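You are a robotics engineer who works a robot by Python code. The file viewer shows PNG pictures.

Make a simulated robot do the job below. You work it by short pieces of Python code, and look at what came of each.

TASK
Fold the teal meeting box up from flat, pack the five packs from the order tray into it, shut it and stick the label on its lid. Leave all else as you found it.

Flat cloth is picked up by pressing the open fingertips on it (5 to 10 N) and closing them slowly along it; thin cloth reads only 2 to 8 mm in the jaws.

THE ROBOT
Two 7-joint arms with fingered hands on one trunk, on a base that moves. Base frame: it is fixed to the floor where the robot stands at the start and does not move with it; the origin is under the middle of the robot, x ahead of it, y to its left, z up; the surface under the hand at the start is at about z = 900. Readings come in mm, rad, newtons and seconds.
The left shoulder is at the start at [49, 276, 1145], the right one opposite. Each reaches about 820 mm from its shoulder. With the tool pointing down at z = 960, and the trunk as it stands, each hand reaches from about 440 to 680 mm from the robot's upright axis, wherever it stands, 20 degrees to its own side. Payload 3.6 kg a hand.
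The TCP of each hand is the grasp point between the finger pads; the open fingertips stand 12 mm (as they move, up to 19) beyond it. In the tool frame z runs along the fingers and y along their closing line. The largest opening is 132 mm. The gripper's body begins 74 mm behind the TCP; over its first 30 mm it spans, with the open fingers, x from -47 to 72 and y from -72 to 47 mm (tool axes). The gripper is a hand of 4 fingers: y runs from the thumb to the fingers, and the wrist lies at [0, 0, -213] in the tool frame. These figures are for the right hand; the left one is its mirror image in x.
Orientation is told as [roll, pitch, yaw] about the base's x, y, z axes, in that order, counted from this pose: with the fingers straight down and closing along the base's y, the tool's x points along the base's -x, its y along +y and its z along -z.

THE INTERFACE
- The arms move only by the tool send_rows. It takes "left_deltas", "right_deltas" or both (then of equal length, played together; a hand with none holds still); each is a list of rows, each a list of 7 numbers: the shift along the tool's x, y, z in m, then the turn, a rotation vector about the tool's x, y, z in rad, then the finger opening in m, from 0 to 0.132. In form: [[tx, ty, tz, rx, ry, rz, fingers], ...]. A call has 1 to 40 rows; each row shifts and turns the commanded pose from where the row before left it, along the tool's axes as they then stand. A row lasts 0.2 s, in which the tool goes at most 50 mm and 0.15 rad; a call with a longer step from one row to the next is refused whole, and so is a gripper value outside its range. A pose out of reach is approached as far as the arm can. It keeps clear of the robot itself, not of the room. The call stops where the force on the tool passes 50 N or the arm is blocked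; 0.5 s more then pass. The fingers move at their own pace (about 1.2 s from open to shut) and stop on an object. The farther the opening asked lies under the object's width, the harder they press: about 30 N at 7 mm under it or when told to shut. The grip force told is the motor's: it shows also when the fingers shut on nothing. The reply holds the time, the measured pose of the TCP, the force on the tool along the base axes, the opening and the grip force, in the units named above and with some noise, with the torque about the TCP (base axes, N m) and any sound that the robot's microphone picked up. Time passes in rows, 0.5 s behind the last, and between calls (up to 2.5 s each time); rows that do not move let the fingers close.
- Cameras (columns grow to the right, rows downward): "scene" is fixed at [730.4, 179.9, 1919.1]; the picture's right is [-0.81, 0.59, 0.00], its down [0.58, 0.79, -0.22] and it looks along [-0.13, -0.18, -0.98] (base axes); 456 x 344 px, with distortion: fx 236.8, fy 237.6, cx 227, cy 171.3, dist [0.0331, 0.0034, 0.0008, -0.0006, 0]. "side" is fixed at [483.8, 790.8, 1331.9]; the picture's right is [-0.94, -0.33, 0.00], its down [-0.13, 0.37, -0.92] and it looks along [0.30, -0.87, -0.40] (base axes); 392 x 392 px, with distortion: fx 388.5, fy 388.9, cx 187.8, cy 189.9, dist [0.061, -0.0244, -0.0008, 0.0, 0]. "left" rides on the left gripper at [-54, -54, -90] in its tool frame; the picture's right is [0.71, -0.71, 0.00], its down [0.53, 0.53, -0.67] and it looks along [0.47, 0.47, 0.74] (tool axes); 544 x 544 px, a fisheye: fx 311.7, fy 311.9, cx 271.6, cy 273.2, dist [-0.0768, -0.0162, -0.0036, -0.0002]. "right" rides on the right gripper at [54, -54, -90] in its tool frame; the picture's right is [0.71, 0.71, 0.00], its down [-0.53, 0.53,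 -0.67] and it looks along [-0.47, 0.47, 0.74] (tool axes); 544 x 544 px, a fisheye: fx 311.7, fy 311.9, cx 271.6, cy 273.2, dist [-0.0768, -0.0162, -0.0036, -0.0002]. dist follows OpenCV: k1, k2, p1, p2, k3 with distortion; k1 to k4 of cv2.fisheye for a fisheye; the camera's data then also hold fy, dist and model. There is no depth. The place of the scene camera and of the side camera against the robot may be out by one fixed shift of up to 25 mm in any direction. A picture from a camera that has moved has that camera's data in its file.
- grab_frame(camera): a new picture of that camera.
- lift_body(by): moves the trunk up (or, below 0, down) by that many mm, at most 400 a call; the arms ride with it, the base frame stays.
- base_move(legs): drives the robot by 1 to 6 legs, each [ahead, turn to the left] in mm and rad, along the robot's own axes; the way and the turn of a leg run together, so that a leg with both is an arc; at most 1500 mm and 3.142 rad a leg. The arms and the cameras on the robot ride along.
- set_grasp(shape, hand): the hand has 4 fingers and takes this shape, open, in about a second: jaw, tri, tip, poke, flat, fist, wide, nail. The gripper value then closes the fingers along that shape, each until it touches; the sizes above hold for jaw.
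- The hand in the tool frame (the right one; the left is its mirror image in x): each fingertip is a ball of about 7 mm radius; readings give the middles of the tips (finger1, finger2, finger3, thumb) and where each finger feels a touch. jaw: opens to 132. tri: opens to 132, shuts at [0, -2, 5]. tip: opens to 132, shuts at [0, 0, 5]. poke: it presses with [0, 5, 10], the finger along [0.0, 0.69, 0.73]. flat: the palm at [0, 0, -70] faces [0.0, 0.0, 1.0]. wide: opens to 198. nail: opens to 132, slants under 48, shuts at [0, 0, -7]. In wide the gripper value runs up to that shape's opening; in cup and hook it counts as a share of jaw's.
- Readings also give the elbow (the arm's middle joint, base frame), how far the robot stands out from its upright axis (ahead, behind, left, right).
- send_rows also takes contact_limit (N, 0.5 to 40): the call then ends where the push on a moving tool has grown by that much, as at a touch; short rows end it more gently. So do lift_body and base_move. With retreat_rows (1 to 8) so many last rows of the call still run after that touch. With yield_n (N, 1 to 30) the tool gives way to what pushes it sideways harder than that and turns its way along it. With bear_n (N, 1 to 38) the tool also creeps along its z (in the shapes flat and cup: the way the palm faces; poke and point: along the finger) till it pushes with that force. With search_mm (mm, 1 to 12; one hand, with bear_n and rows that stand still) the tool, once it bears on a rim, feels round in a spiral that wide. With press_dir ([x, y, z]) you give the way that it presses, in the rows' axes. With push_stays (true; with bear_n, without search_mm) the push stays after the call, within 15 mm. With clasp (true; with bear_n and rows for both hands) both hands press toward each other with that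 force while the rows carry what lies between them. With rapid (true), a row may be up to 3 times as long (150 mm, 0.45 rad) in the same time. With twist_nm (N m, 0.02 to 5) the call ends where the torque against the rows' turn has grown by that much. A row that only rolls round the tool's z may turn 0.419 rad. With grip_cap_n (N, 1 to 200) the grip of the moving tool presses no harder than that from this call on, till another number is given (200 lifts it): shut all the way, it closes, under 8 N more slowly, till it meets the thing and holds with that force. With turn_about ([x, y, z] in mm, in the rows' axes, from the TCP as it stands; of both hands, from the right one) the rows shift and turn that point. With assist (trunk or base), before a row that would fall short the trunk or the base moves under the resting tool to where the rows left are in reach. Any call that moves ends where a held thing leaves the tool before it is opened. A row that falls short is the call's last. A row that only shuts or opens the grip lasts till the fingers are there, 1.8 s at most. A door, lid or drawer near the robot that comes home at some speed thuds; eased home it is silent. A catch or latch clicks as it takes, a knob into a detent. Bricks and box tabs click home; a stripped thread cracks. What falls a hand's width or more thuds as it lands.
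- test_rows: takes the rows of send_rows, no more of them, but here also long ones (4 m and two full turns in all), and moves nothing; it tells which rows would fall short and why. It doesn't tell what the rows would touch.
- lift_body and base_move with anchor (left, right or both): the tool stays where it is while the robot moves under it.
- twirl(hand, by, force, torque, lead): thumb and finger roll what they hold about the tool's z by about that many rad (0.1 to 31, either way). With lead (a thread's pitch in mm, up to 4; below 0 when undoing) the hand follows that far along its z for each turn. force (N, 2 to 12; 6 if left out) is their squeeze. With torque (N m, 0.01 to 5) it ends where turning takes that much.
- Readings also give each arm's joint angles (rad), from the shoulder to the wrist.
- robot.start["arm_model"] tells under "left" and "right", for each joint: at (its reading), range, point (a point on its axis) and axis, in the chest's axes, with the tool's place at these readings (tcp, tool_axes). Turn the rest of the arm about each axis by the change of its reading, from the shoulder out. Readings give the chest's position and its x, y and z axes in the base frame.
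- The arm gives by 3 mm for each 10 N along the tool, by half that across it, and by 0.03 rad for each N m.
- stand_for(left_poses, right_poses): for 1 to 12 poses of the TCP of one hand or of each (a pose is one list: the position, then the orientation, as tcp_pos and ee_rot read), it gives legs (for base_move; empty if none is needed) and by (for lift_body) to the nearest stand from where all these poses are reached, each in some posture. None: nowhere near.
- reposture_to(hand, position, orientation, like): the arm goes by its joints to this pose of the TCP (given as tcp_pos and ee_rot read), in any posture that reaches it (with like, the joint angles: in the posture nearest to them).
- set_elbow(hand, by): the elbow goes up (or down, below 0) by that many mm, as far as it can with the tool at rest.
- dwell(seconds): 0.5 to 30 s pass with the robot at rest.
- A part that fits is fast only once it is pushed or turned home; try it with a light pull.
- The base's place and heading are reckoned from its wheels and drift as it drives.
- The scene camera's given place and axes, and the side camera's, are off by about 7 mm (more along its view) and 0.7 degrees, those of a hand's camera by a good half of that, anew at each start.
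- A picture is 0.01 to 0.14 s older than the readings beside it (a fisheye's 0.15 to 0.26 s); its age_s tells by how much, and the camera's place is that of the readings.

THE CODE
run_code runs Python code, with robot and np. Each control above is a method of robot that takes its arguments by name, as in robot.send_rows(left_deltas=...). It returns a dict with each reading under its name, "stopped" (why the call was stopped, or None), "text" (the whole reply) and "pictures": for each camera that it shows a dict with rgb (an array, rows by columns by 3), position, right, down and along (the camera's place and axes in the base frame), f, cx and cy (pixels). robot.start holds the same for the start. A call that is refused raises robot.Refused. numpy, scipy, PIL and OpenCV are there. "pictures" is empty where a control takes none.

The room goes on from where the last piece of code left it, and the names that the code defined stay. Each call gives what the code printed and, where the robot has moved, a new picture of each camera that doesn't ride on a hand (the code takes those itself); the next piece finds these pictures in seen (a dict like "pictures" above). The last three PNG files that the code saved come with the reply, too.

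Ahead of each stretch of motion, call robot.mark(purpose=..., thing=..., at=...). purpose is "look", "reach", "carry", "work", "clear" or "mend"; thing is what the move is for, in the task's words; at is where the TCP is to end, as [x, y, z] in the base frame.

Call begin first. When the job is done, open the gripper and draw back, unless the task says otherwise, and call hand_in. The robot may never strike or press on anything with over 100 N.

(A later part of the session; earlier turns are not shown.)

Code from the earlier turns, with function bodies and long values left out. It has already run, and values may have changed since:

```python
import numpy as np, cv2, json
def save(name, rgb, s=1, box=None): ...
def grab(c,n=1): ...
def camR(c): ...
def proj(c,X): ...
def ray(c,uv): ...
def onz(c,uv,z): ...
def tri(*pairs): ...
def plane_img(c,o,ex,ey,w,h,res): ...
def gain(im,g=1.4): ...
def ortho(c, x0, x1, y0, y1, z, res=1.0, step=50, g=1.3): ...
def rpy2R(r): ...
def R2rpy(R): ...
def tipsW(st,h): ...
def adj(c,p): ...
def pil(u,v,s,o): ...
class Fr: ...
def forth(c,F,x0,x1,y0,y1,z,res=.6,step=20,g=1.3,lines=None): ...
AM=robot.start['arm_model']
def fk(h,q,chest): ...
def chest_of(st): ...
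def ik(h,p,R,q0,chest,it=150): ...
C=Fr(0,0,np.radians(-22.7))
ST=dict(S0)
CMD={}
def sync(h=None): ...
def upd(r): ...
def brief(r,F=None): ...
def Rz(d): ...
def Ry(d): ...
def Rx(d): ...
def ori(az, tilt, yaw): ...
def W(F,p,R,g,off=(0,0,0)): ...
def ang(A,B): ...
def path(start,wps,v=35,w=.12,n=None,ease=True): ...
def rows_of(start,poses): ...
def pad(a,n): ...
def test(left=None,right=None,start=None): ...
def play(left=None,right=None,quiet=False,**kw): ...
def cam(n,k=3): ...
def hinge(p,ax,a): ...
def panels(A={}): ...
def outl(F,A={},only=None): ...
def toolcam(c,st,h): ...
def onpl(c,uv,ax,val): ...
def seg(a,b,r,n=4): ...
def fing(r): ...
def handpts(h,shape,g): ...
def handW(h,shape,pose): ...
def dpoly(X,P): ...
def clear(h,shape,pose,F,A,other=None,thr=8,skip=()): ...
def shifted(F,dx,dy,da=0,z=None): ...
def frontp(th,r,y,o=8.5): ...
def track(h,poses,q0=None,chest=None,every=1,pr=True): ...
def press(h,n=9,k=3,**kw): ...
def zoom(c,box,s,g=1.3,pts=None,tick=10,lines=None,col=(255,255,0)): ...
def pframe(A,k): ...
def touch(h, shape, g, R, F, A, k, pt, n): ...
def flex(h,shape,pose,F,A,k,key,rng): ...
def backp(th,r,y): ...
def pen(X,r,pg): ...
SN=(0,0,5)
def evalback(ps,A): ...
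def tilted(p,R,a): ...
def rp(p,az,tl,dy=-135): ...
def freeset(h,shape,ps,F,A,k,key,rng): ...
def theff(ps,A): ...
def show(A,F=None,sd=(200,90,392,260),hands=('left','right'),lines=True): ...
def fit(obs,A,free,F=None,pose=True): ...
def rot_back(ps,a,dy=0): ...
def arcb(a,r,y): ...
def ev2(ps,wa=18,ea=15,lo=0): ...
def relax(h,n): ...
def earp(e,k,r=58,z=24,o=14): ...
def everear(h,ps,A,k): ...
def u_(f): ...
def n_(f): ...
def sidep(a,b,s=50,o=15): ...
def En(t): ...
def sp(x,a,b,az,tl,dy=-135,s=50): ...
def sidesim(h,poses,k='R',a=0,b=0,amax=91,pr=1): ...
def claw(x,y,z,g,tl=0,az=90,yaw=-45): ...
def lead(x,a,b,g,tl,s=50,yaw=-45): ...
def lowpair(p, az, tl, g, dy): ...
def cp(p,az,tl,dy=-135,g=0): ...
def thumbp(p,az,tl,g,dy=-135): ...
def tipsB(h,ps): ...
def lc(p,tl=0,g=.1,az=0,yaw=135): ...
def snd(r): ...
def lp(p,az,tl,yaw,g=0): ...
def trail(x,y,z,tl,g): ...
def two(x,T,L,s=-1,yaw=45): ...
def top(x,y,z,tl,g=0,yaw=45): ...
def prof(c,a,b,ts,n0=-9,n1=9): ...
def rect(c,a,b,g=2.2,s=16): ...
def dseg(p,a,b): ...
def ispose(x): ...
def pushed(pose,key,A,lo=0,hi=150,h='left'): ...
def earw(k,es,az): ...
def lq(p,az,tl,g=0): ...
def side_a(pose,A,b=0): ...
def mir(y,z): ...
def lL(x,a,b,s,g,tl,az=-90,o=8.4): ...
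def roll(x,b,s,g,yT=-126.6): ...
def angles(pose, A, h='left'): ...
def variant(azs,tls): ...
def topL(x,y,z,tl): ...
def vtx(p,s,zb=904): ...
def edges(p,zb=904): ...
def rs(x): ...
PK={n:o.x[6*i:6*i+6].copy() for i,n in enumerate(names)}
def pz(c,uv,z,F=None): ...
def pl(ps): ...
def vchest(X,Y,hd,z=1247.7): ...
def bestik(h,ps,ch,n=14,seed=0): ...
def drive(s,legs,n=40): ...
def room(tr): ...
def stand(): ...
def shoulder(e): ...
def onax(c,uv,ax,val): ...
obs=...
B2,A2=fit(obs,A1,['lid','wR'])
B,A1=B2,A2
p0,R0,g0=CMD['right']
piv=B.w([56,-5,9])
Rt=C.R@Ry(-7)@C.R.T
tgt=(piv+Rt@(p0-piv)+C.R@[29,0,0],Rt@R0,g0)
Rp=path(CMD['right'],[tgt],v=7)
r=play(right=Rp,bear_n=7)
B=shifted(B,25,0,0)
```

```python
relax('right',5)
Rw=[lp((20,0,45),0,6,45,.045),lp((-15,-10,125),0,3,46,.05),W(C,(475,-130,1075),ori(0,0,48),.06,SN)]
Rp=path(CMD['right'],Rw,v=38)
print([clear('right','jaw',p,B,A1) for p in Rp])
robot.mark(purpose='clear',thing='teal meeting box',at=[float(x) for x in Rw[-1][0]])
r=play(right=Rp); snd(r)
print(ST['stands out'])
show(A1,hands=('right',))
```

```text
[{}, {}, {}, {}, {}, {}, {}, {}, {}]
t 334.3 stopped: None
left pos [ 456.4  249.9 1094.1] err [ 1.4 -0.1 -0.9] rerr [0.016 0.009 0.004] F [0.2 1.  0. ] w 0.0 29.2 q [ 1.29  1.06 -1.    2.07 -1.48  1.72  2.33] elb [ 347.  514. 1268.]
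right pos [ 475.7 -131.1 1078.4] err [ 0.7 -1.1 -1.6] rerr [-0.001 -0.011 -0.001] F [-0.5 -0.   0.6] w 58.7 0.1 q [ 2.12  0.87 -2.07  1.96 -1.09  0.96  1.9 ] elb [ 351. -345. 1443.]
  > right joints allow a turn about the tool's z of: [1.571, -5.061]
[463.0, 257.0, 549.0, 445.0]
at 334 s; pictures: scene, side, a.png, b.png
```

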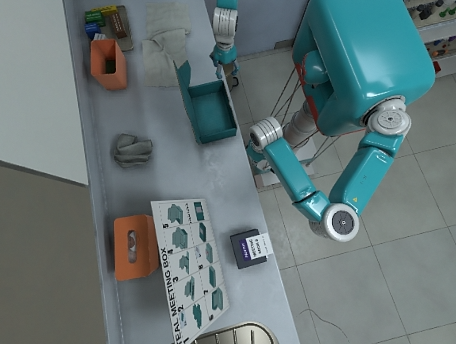

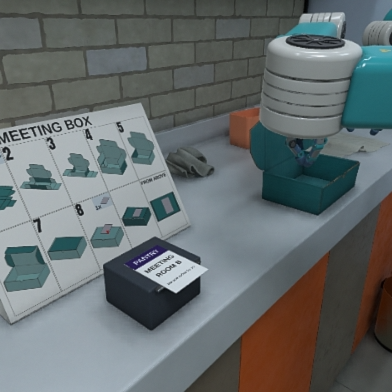

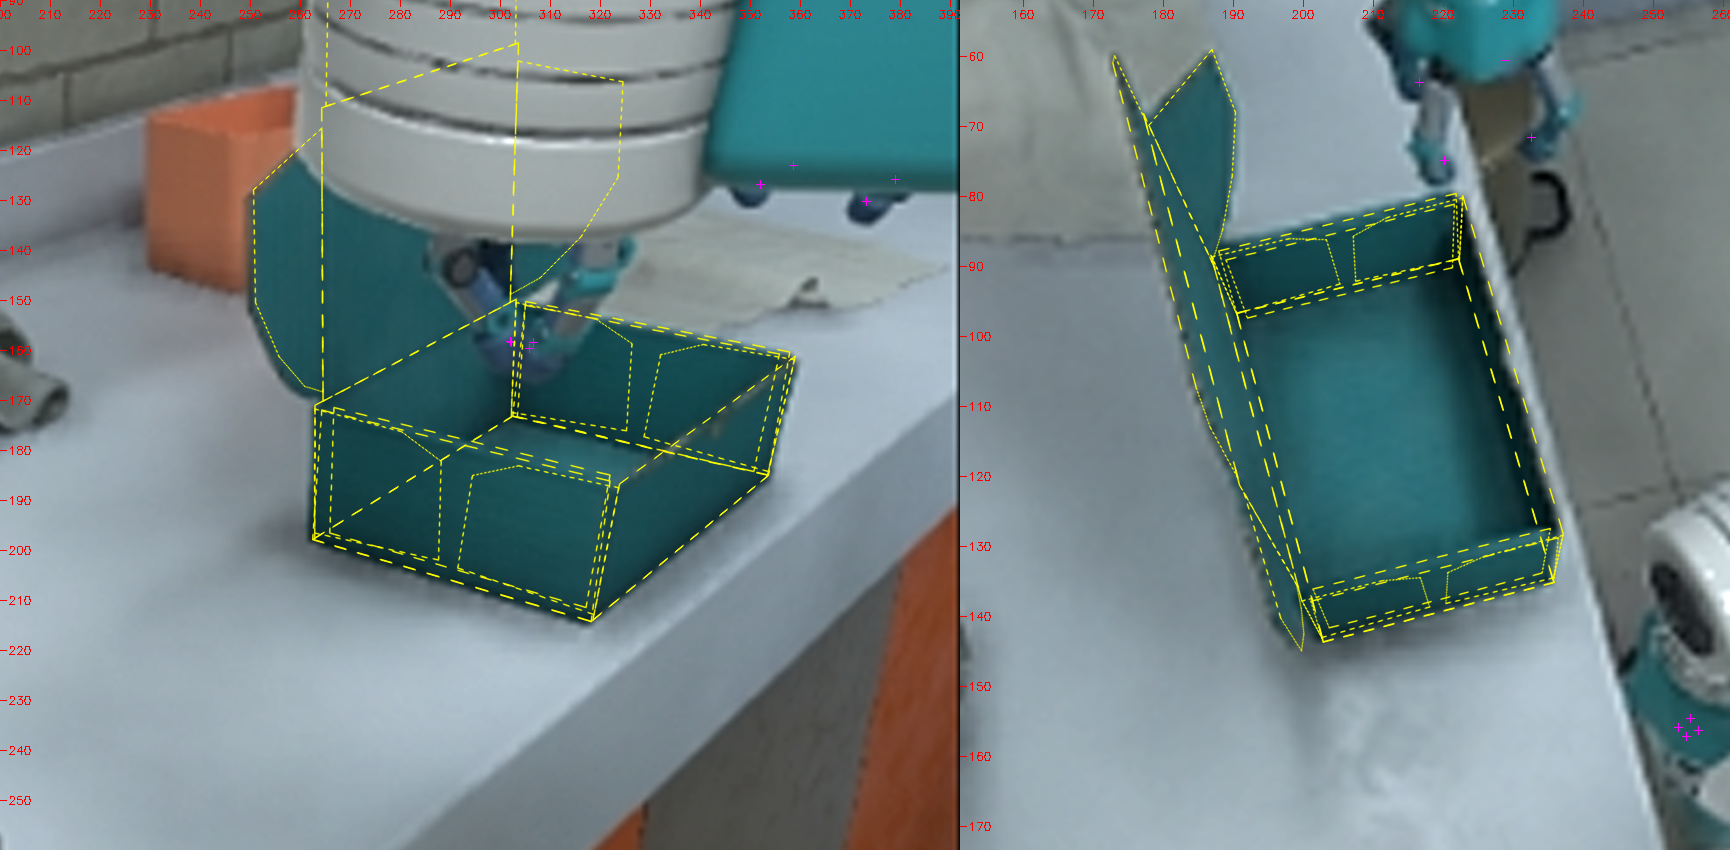

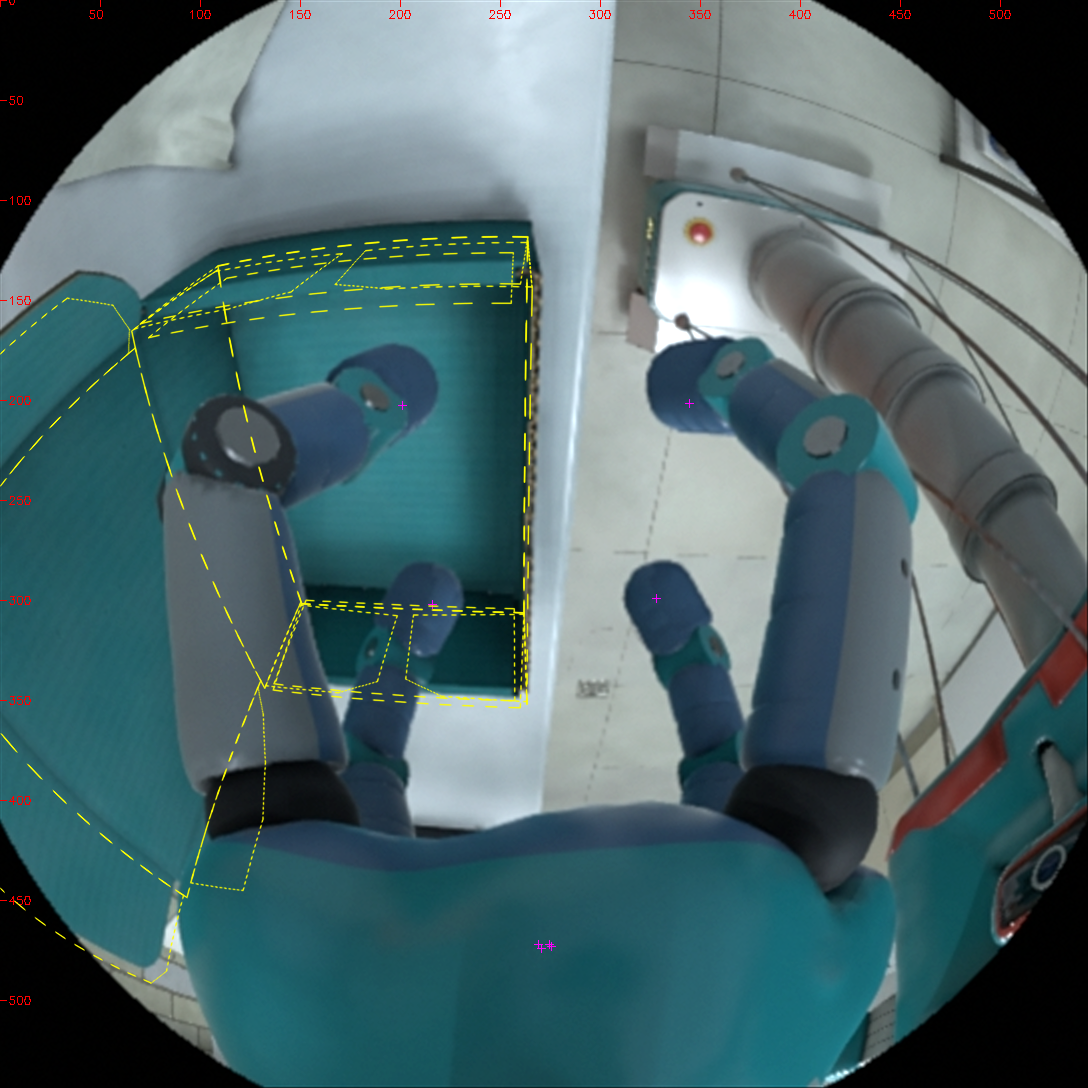

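```python
RB1=cam('right',3); RB1st=dict(ST); Btrue=B
s0=stand(); tr=drive(s0,[(0,141),(-375,-74)]); print(s0,room(tr),tr[-1])
def rob2C(s,p): c,n=np.cos(np.radians(s[2])),np.sin(np.radians(s[2])); return np.array([s[0]+c*p[0]-n*p[1],s[1]+n*p[0]+c*p[1],p[2]])
pr=C.l(ST['right_tcp_pos'])-[s0[0],s0[1],0]
robot.mark(purpose='reach',thing='the five packs in the order tray',at=[float(x) for x in C.w(rob2C(tr[-1],pr))])
r=upd(robot.base_move(legs=[[0,float(np.radians(141))]])); sync(); brief(r); print(stand())
T_=np.r_[tipsW(ST,'left'),tipsW(ST,'right')]
def baseln():
    s=stand(); return [[C.w(rob2C(s,(x,y,50))) for x,y in((252,222),(252,-222),(-252,-222),(-252,222),(252,222))]]
save('a.png',zoom(cam('scene',3),(150,0,456,344),3,pts=T_,lines=baseln()))
ln=outl(B,A1)+[[C.w([454,y,900]) for y in(-900,-450,0,450,900)]]
save('b.png',zoom(cam('right',2),(0,0,544,544),2,lines=ln,tick=50))
```

```text
(np.float64(70.49880084099905), np.float64(28.406321127191966), np.float64(0.06816709233248164)) [25.042 35.383 67.128] [ 155.451 -310.601   67.068]
t 341.2 stopped: None
left pos [-314.5  181.3 1093.7] err [0. 0. 0.] rerr [0. 0. 0.] F [0.6 1.5 0.5] w 0.0 29.9 q [ 1.29  1.07 -1.    2.07 -1.48  1.72  2.32] elb [-390.  -90. 1269.]
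right pos [ -88.6  488.3 1078.2] err [0. 0. 0.] rerr [0. 0. 0.] F [1.2 0.5 0.1] w 59.1 0.0 q [ 2.12  0.86 -2.07  1.95 -1.08  0.97  1.9 ] elb [ 143.  575. 1444.]
(np.float64(129.68615392769698), np.float64(108.98918056138277), np.float64(140.61471423792344))
at 341 s; pictures: scene, side, a.png, b.png
```

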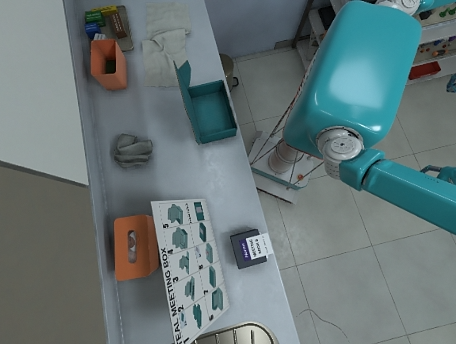

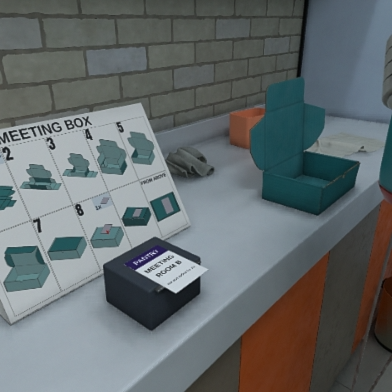

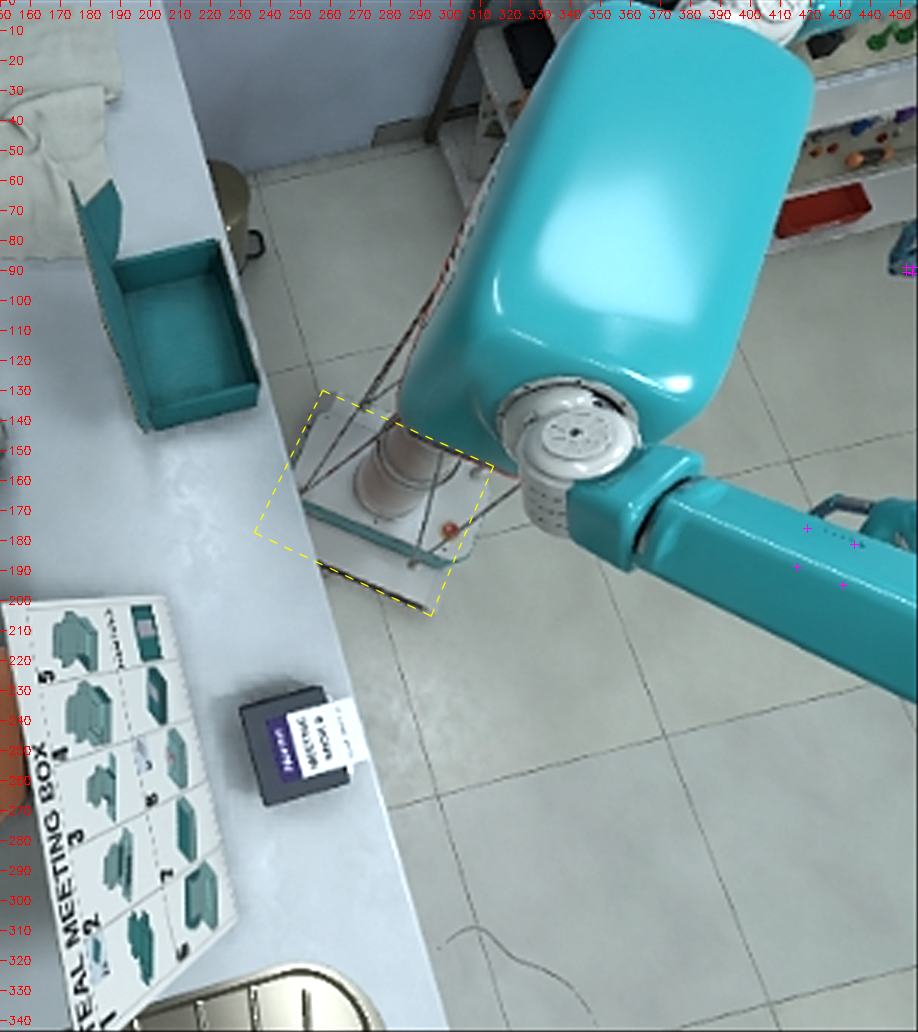

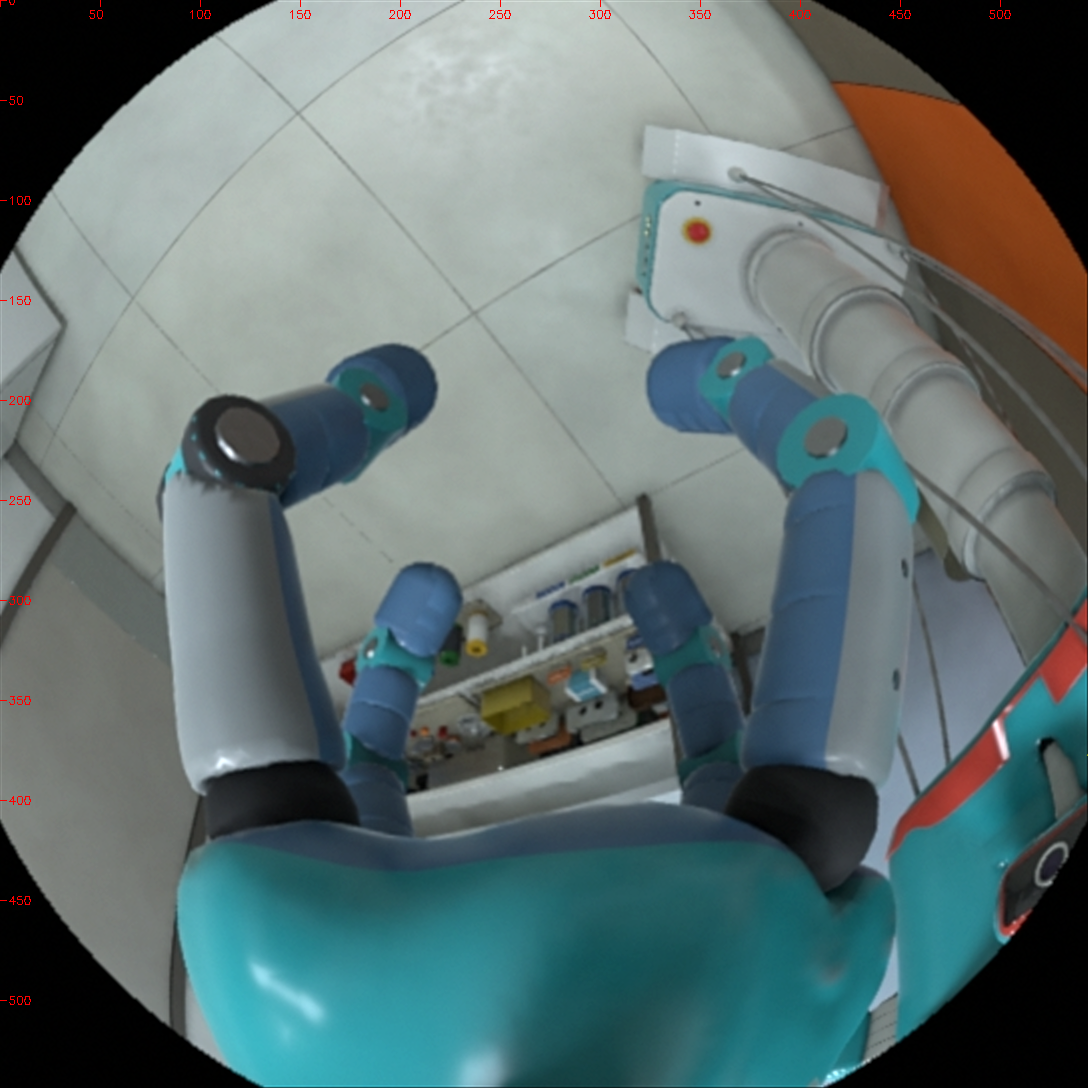

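```python
print(r['text'][-600:])
s1=stand()
robot.mark(purpose='reach',thing='the five packs in the order tray',at=[float(x) for x in C.w(rob2C((155,-311,67),pr))])
r=upd(robot.base_move(legs=[[0,float(np.radians(-40))]])); sync(); print(r['stopped'],r['time_s']); s2=stand(); print(s2,room(np.array([s2])))
th=np.radians(s2[2]-s1[2]); Rr=lambda a:np.array([[np.cos(a),-np.sin(a)],[np.sin(a),np.cos(a)]])
print('pivot',np.linalg.solve(np.eye(2)-Rr(th),Rr(np.radians(s1[2])).T@(np.array(s2[:2])-s1[:2])))
save('a.png',zoom(cam('scene',3),(150,0,456,344),3,lines=baseln()))
```

```text
6]
right_contact_force: [1.3, 0.0, 0.1]
right_wrist_torque: [0.0, 0.2, -0.01]
right_grip_width: 59.1
right_grasp_force: 0.0
right_shape: jaw
right_fingertips: [[35.7, 0.3, 4.8], [-0.2, 36.0, 5.5], [-36.8, 0.3, 4.5], [-0.2, -35.6, 4.6]]
right_joint angles: [2.124, 0.857, -2.066, 1.95, -1.079, 0.97, 1.901]
right_elbow: [354.0, 474.7, 1443.8]
trunk travel left (down, up): [-522.0, 153.0]
robot x, y, heading: [161.7, 50.5, 2.058]
stands out: [464.0, 256.0, 552.0, 441.0]
chest position: [158.3, 54.0, 1246.1]
chest axes: [[-0.4698, 0.8827, -0.0087], [-0.8827, -0.4699, -0.001], [-0.005, 0.0072, 1.0]]
None 344.1
(np.float64(100.65388547769126), np.float64(104.54087879027902), np.float64(99.99200656314805)) [120.989 498.428 559.852]
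pivot [ 39.338 -15.569]
at 344 s; pictures: scene, side, a.png
```

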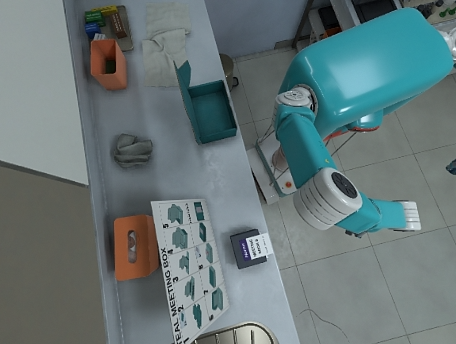

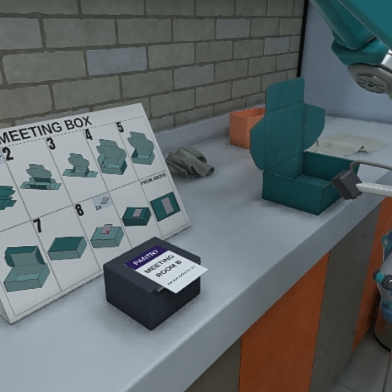

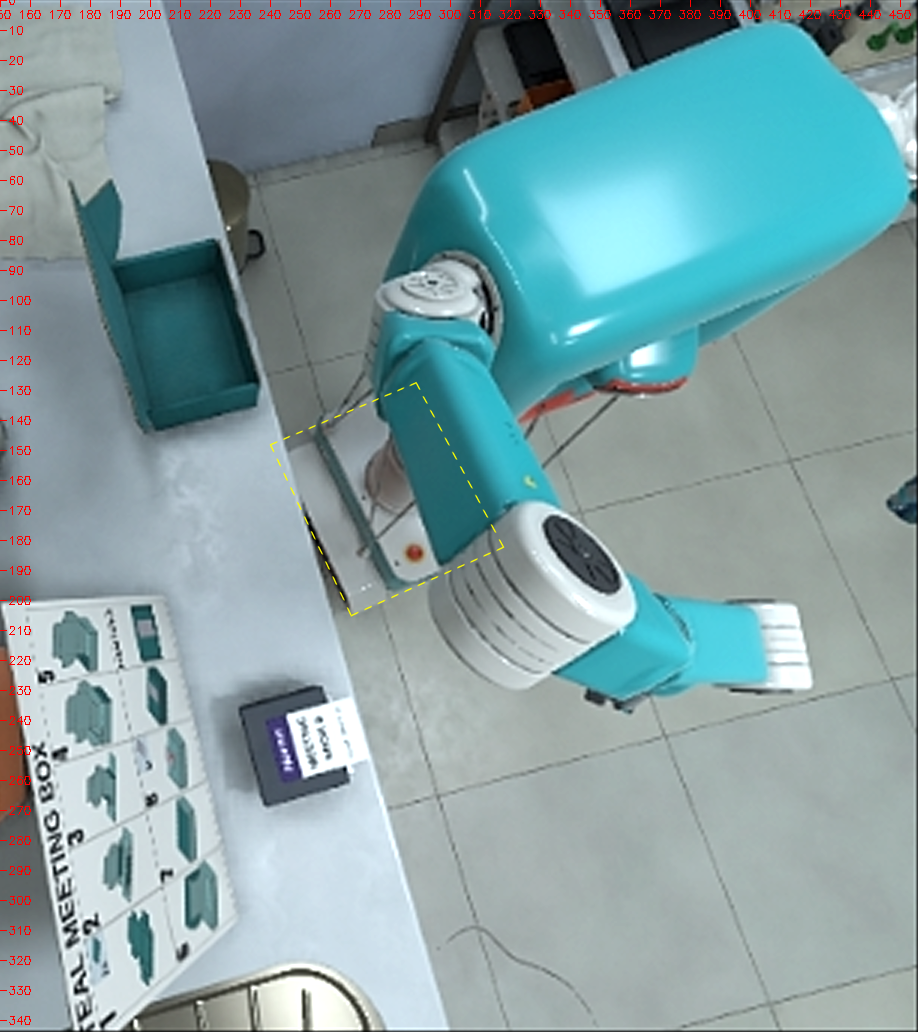

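```python
def drive2(s,legs,n=20,pv=(39,-15)):
    X,Y,h=s; out=[]
    for d,a in legs:
        for i in range(n):
            hm=np.radians(h+a/n/2); da=np.radians(a/n); u=d/n+da*(pv[1] if a<0 else 50); v=-da*pv[0]
            X+=u*np.cos(hm)-v*np.sin(hm); Y+=u*np.sin(hm)+v*np.cos(hm); h+=a/n; out.append((X,Y,h))
    return np.array(out)
res=[]
for d1 in range(200,520,20):
  for a1 in(0,4,8,12,16):
    for d in range(0,260,30):
        for h1 in range(64,96,3):
            tr=drive2(s2,[(-d1,a1),(-d,h1-s2[2]-a1)],10); m=room(tr)
            if m[0]>25 and m[1:].min()>35:
                sh=shoulder(tr[-1]); res.append((round(max(np.linalg.norm(sh-p) for p in([1006,-575],[987,-632]))),d1,a1,d,h1,tr[-1].round().tolist(),m.round().tolist(),sh.round().tolist()))
res.sort()
for r_ in res[:8]: print(r_)
print([r_ for r_ in res if r_[2]==0][:5])
```

```text
(616, 220, 8, 240, 94, [193.0, -334.0, 94.0], [34.0, 36.0, 112.0], [473.0, -293.0])
(619, 240, 8, 210, 91, [185.0, -324.0, 91.0], [33.0, 37.0, 120.0], [466.0, -298.0])
(620, 360, 4, 60, 73, [155.0, -294.0, 73.0], [30.0, 37.0, 103.0], [431.0, -357.0])
(620, 380, 4, 30, 70, [158.0, -283.0, 70.0], [26.0, 44.0, 104.0], [430.0, -359.0])
(621, 260, 8, 180, 88, [178.0, -314.0, 88.0], [28.0, 37.0, 127.0], [460.0, -302.0])
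(621, 360, 4, 60, 70, [152.0, -293.0, 70.0], [30.0, 41.0, 93.0], [424.0, -369.0])
(621, 380, 4, 30, 67, [155.0, -281.0, 67.0], [26.0, 46.0, 96.0], [423.0, -372.0])
(621, 380, 4, 30, 73, [160.0, -284.0, 73.0], [26.0, 42.0, 114.0], [436.0, -347.0])
[(628, 400, 0, 0, 67, [149.0, -278.0, 67.0], [32.0, 46.0, 98.0], [417.0, -369.0]), (628, 400, 0, 0, 70, [151.0, -280.0, 70.0], [39.0, 46.0, 105.0], [423.0, -357.0]), (629, 380, 0, 30, 70, [145.0, -290.0, 70.0], [45.0, 44.0, 94.0], [417.0, -366.0]), (629, 380, 0, 30, 73, [147.0, -291.0, 73.0], [51.0, 42.0, 104.0], [423.0, -354.0]), (629, 400, 0, 0, 64, [147.0, -277.0, 64.0], [27.0, 46.0, 95.0], [410.0, -382.0])]
at 344 s; pictures: none, as the robot has not moved
```

```python
r=upd(robot.base_move(legs=[[-365,float(np.radians(4))]])); sync(); print(r['stopped'],r['time_s']); s3=stand(); print(s3,room(np.array([s3])),drive2(s2,[(-365,4)])[-1])
bin_=[[C.w([380+115*np.cos(a),-725+115*np.sin(a),5]) for a in np.linspace(0,6.28,20)],[C.w([484,y,95]) for y in(-800,-400,0,400)]]
save('a.png',zoom(cam('scene',3),(150,0,456,244),3.5,lines=baseln()+bin_))
save('b.png',zoom(cam('right',2),(0,0,544,544),2,lines=ln+baseln()+bin_,tick=50))
res=[]
for d in range(-60,200,10):
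    for h1 in range(64,96,2):
        tr=drive2(s3,[(-d,h1-s3[2])],20); m=room(tr)
        if m[0]>20 and m[1:].min()>30:
            sh=shoulder(tr[-1]); res.append((round(max(np.linalg.norm(sh-p) for p in([1006,-575],[987,-632]))),d,h1,tr[-1].round().tolist(),m.round().tolist(),sh.round().tolist()))
res.sort()
for r_ in res[:8]: print(r_)
```

```text
None 347.0
(np.float64(172.49036876527853), np.float64(-245.9897613381871), np.float64(104.0600069085769)) [ 34.94  148.072 199.976] [ 178.414 -248.442  103.992]
(619, 80, 68, [144.0, -314.0, 68.0], [40.0, 30.0, 65.0], [413.0, -400.0])
(620, 70, 72, [149.0, -306.0, 72.0], [41.0, 31.0, 86.0], [424.0, -373.0])
(621, 70, 70, [147.0, -305.0, 70.0], [41.0, 34.0, 80.0], [419.0, -382.0])
(622, 70, 68, [144.0, -304.0, 68.0], [39.0, 37.0, 75.0], [414.0, -390.0])
(622, 80, 66, [141.0, -312.0, 66.0], [38.0, 33.0, 62.0], [407.0, -408.0])
(624, 60, 72, [149.0, -296.0, 72.0], [41.0, 39.0, 96.0], [424.0, -363.0])
(624, 60, 74, [151.0, -297.0, 74.0], [40.0, 35.0, 103.0], [428.0, -355.0])
(624, 60, 76, [154.0, -298.0, 76.0], [40.0, 32.0, 110.0], [432.0, -346.0])
at 347 s; pictures: scene, side, a.png, b.png
```

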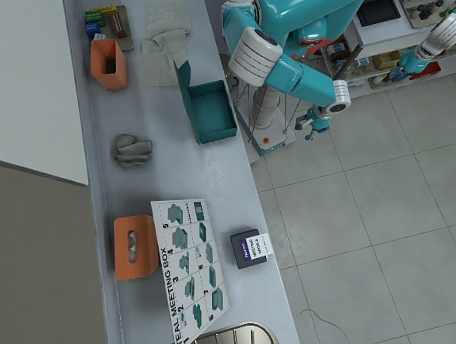

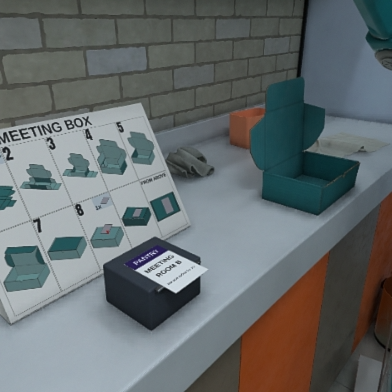

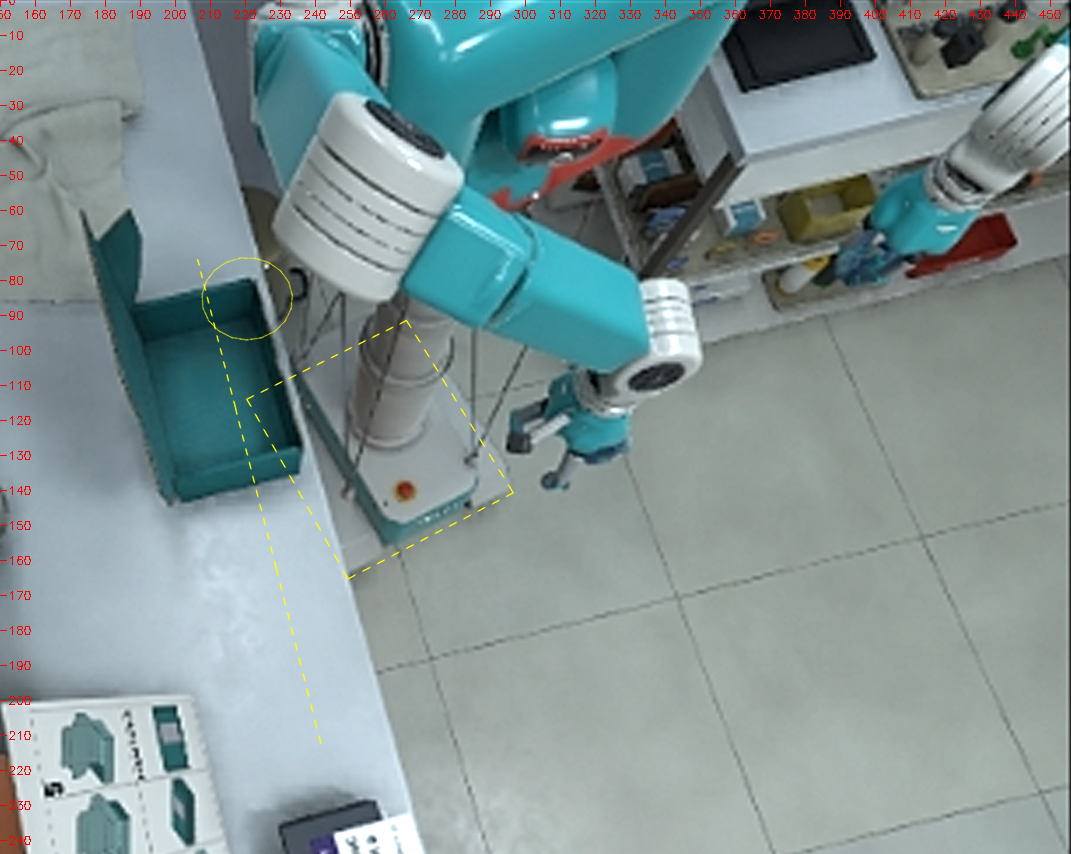

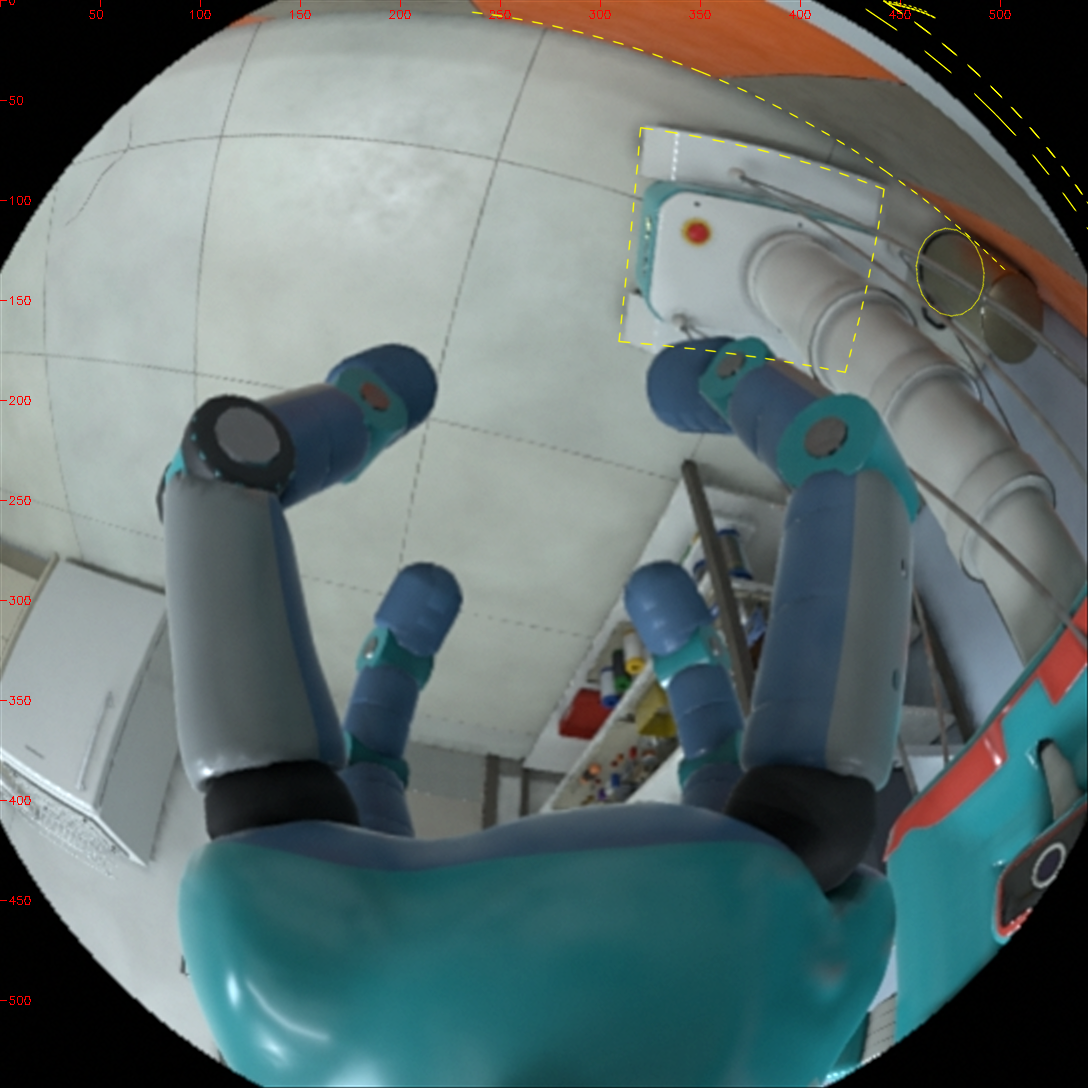

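```python
r=upd(robot.base_move(legs=[[-65,float(np.radians(-33))]])); sync(); print(r['stopped'],r['time_s']); snd(r); s4=stand(); print(s4,room(np.array([s4])),shoulder(s4))
brief(r)
T_=np.r_[tipsW(ST,'left'),tipsW(ST,'right')]
show(A1,hands=('right',))
save('c.png',zoom(cam('scene',3),(70,0,400,200),3.5,lines=baseln()+bin_,pts=T_))
```

```text
None 349.7
(np.float64(147.35546174084035), np.float64(-303.54804874211226), np.float64(70.08360965731907)) [42.079 39.621 81.548] [ 419.643 -379.867]
t 349.7 stopped: None
left pos [  69.1  138.1 1093.4] err [0. 0. 0.] rerr [0. 0. 0.] F [-0.1  0.2  0.1] w 0.0 30.3 q [ 1.29  1.06 -1.    2.07 -1.48  1.72  2.32] elb [-214.  121. 1268.]
right pos [ 434.9   27.9 1077. ] err [0. 0. 0.] rerr [0. 0. 0.] F [-0.9  0.2  0.1] w 59.1 0.1 q [ 2.12  0.86 -2.07  1.96 -1.09  0.96  1.9 ] elb [ 594. -161. 1443.]
at 350 s; pictures: scene, side, a.png, b.png, c.png
```

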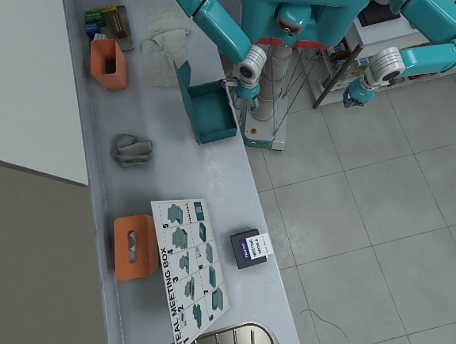

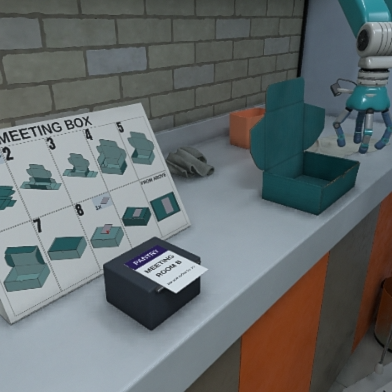

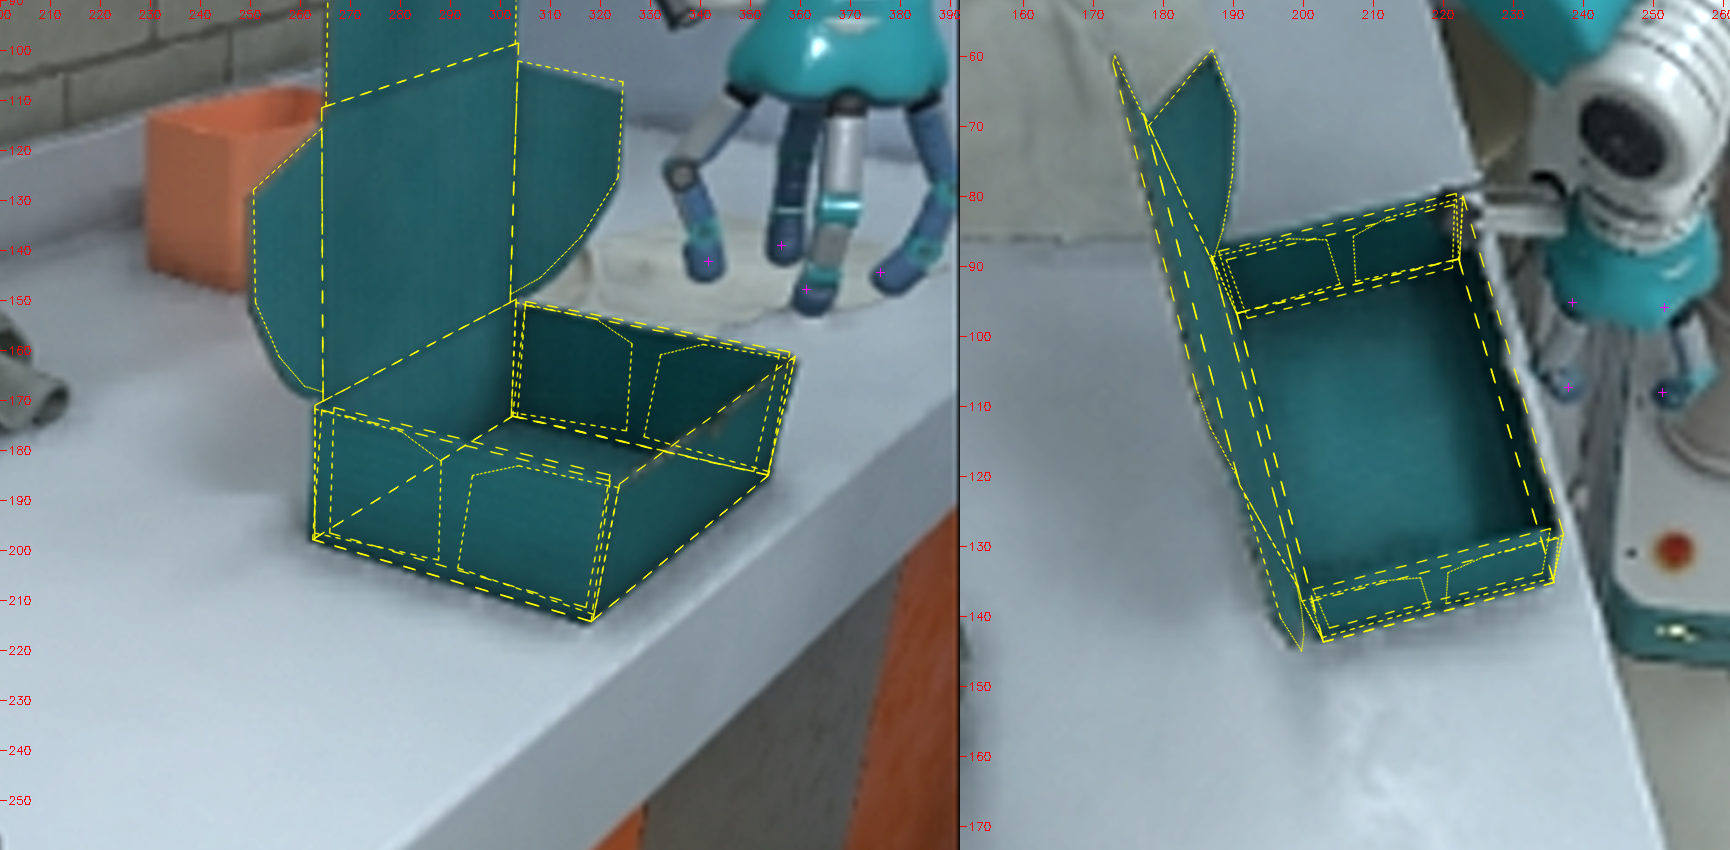

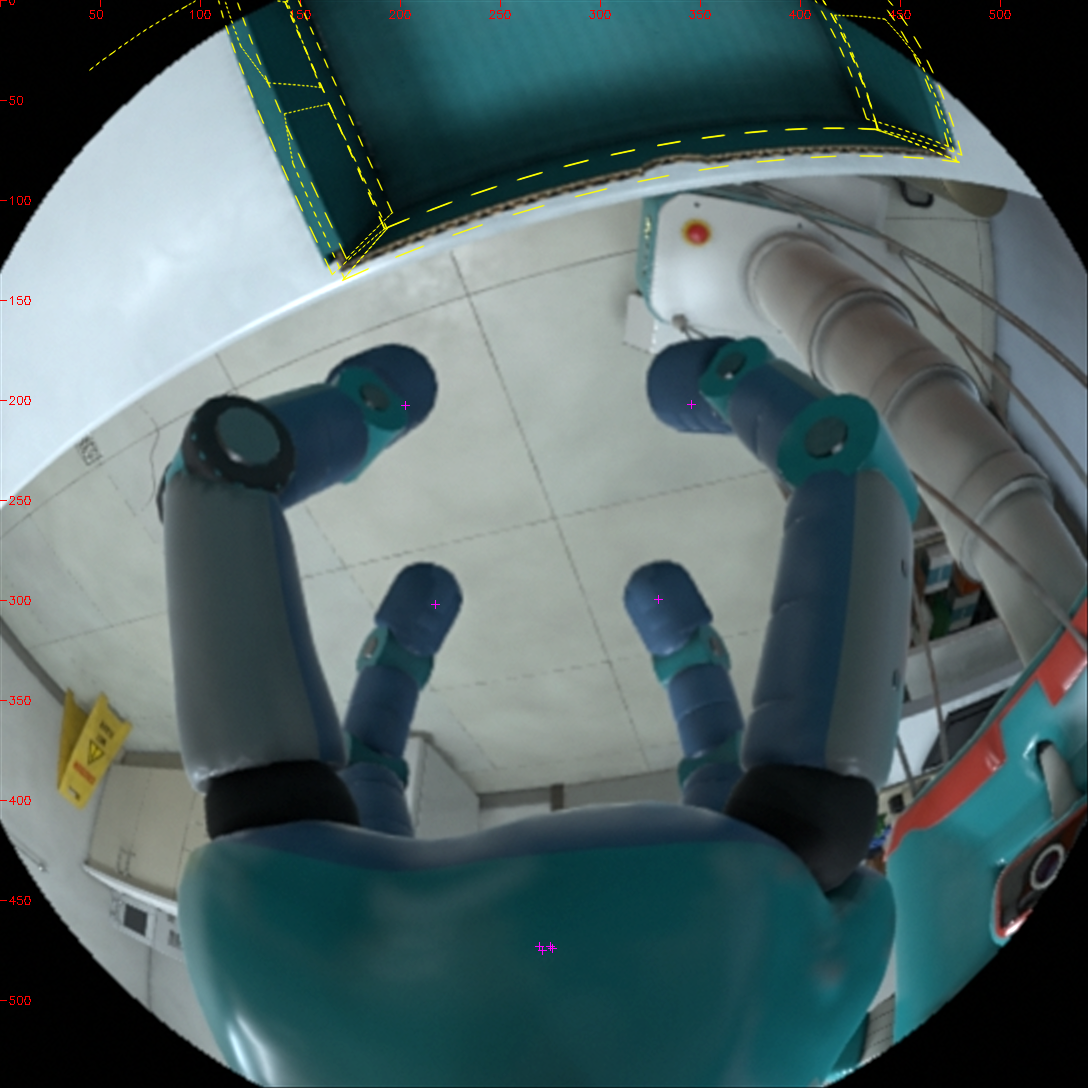

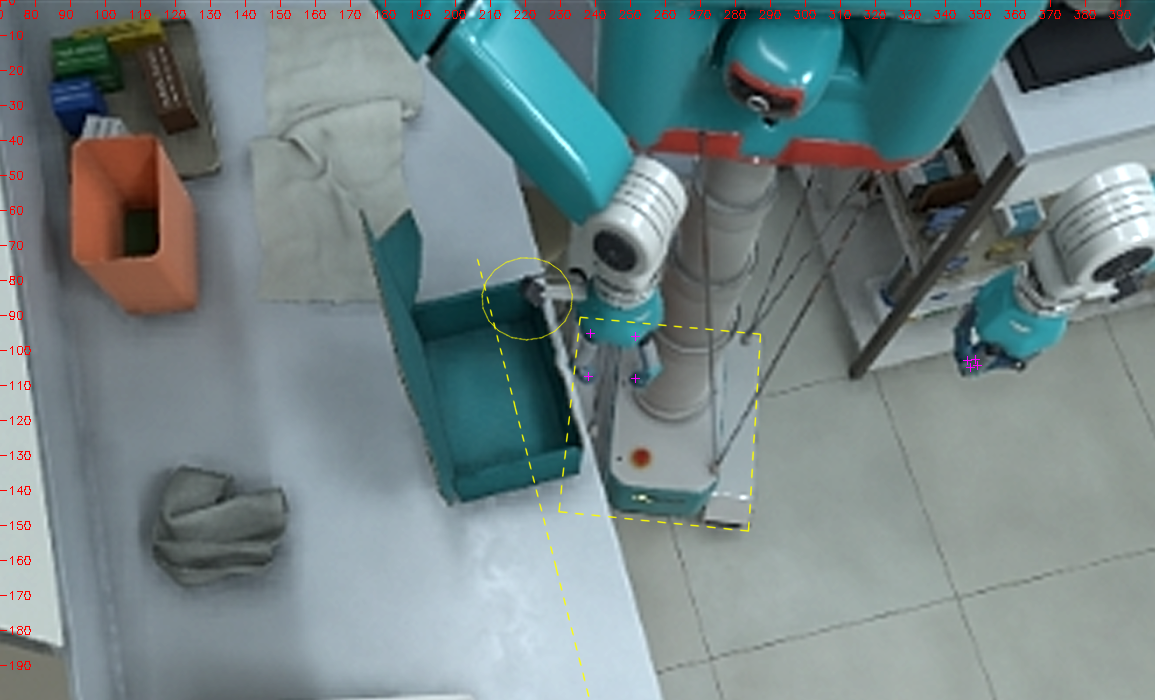

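```python
def dbox(X,lo,hi):
    lo,hi=np.array(lo,float),np.array(hi,float); q=np.maximum(lo-X,X-hi); return np.linalg.norm(np.maximum(q,0),axis=1)+np.minimum(q.max(1),0)
def dpack(Xw,p,F=None,zb=904):
    F=F or C; X=F.l(Xw)-[p[0],p[1],zb]; X=X@Rz(p[2]); return dbox(X,[-p[3]/2,-p[4]/2,0],[p[3]/2,p[4]/2,p[5]])
INB={}   # packs in the box, box frame
HELD=None  # points of the held pack in the tool frame
def around(pose,q=None,thr=10,held=True,skip=(),h='right'):
    P,l=handW(h,'jaw',pose)
    if HELD is not None and held: P=np.r_[P,np.c_[HELD@pose[1].T+pose[0],np.zeros(len(HELD))]]; l=np.r_[l,['pack']*len(HELD)]
    if q is not None:
        pts=fk(h,q,chest_of(ST))[2]; a=np.r_[np.linspace(pts[5],pts[3],8),np.linspace(pts[3],pts[1],6)]; P=np.r_[P,np.c_[a,[55]*6+[65]*4+[55]*4]]; l=np.r_[l,['arm']*14]
    X=C.l(P[:,:3]); XB=B.l(P[:,:3]); D={}
    for k,pg in panels(A1).items():
        if k[0]!='e' and k[:3]!='out': D[k]=dpoly(XB,pg)-1.4
    D['bin']=dbox(X,[890,-428,900],[1070,-250,1035]); D['wall']=dbox(X,[1085,-999,900],[1500,900,2000]); D['cab']=np.minimum(dbox(X,[850,-999,1400],[1500,330,2200]),dbox(X,[780,-999,1500],[1500,330,2200]))
    D['top']=dbox(X,[454,-999,800],[1500,999,903])
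    for k,(lo,hi) in {'rimF':([843,-701],[851,-447]),'rimR':([843,-703],[1045,-695]),'rimL':([843,-455],[1045,-447]),'rimB':([1038,-701],[1046,-447])}.items(): D[k]=dbox(X,lo+[900],hi+[914])
    for k,p in PK.items(): D[k]=dpack(P[:,:3],p)
    for k,p in INB.items(): D['in_'+k]=dpack(P[:,:3],p,B,p[6])
    o={}
    for k,d in D.items():
        d=d-P[:,3]; i=d.argmin()
        if d[i]<thr and k not in skip: o[k]=(round(float(d[i])),str(l[i]))
    return o
def review(Rp,every=3,**kw):
    q=np.array(ST['right_joint angles']); ch=chest_of(ST); rg=np.array(AM['right']['range'])
    for i,ps in enumerate(Rp):
        q,e,er,pts=ik('right',ps[0],ps[1],q,ch,it=23); m=np.minimum(q-rg[:,0],rg[:,1]-q); a=around(ps,q,**kw)
        if a or i%every==0 or e>2 or i==len(Rp)-1: print(i,C.l(ps[0]).round(),q.round(1),'m %.2f j%d'%(m.min(),m.argmin()+1),'e%.0f'%e,'sw %.0f'%np.linalg.norm(pts[5]-pts[1]),'elb',C.l(pts[3]).round(),a or '')
def cw(p,yaw,g,tl=0,az=0): return W(C,p,ori(az,tl,yaw),g,SN)
Rw=[cw((520,-70,1140),106,.065),cw((610,-195,1150),90,.075),cw((760,-385,1085),68,.09),cw((884,-575,990),50,.096)]
Rp=path(CMD['right'],Rw,v=44,w=.135); review(Rp,2); test(right=Rp)
```

```text
0 [ 447.   16. 1090.] [ 2.1  0.9 -2.1  2.  -1.1  1.   1.9] m 0.51 j3 e0 sw 374 elb [ 609. -176. 1447.] 
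2 [ 495.  -39. 1134.] [ 2.2  1.2 -2.   2.2 -1.1  1.1  2. ] m 0.36 j4 e0 sw 335 elb [ 657. -254. 1453.] 
4 [ 545. -104. 1150.] [ 2.2  1.6 -2.   2.3 -1.2  1.3  2. ] m 0.20 j4 e0 sw 296 elb [ 695. -344. 1424.] 
6 [ 594. -174. 1155.] [ 2.2  1.9 -1.9  2.4 -1.2  1.5  2. ] m 0.10 j4 e0 sw 270 elb [ 706. -441. 1370.] 
8 [ 646. -241. 1149.] [ 2.   2.2 -1.8  2.4 -1.3  1.7  1.9] m 0.10 j4 e0 sw 269 elb [ 679. -526. 1324.] 
10 [ 698. -304. 1126.] [ 1.8  2.5 -1.7  2.3 -1.3  1.6  1.7] m 0.10 j2 e0 sw 289 elb [ 631. -585. 1315.] 
12 [ 747. -367. 1098.] [ 1.6  2.5 -1.7  2.2 -1.4  1.4  1.5] m 0.02 j2 e10 sw 327 elb [ 601. -602. 1343.] 
13 [ 770. -400. 1084.] [ 1.4  2.5 -1.8  2.1 -1.3  1.3  1.3] m 0.02 j2 e16 sw 350 elb [ 594. -598. 1366.] 
14 [ 793. -433. 1069.] [ 1.3  2.5 -1.8  2.  -1.2  1.2  1.2] m 0.02 j2 e14 sw 377 elb [ 590. -592. 1385.] 
15 [ 815. -465. 1054.] [ 1.2  2.5 -1.9  1.9 -1.2  1.1  1.1] m 0.02 j2 e3 sw 405 elb [ 588. -590. 1392.] 
16 [ 837. -498. 1037.] [ 1.2  2.5 -2.   1.7 -1.1  1.   1. ] m 0.06 j2 e0 sw 435 elb [ 598. -584. 1390.] 
18 [ 877. -564. 1002.] [ 1.2  2.4 -2.3  1.4 -0.9  0.9  0.8] m 0.20 j2 e0 sw 500 elb [ 632. -566. 1368.] 
19 [ 884. -575.  995.] [ 1.3  2.3 -2.3  1.3 -0.8  0.9  0.7] m 0.24 j3 e0 sw 511 elb [ 640. -559. 1364.] 
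TEST 20 right hand would fall short: row 14 (row 14: joint 2 at its end (1 is at the shoulder); short by 43.0 mm and 0.052 rad; another posture of the arm reaches the last pose; with assist the robot looks for a place from which the rows are in reach)
right fingertips at the last pose, as now bent (base frame): [[561.0, -889.0, 988.0], [577.0, -840.0, 988.0], [626.0, -855.0, 988.0], [609.0, -904.0, 988.0]]
at 350 s; pictures: scene, side
```

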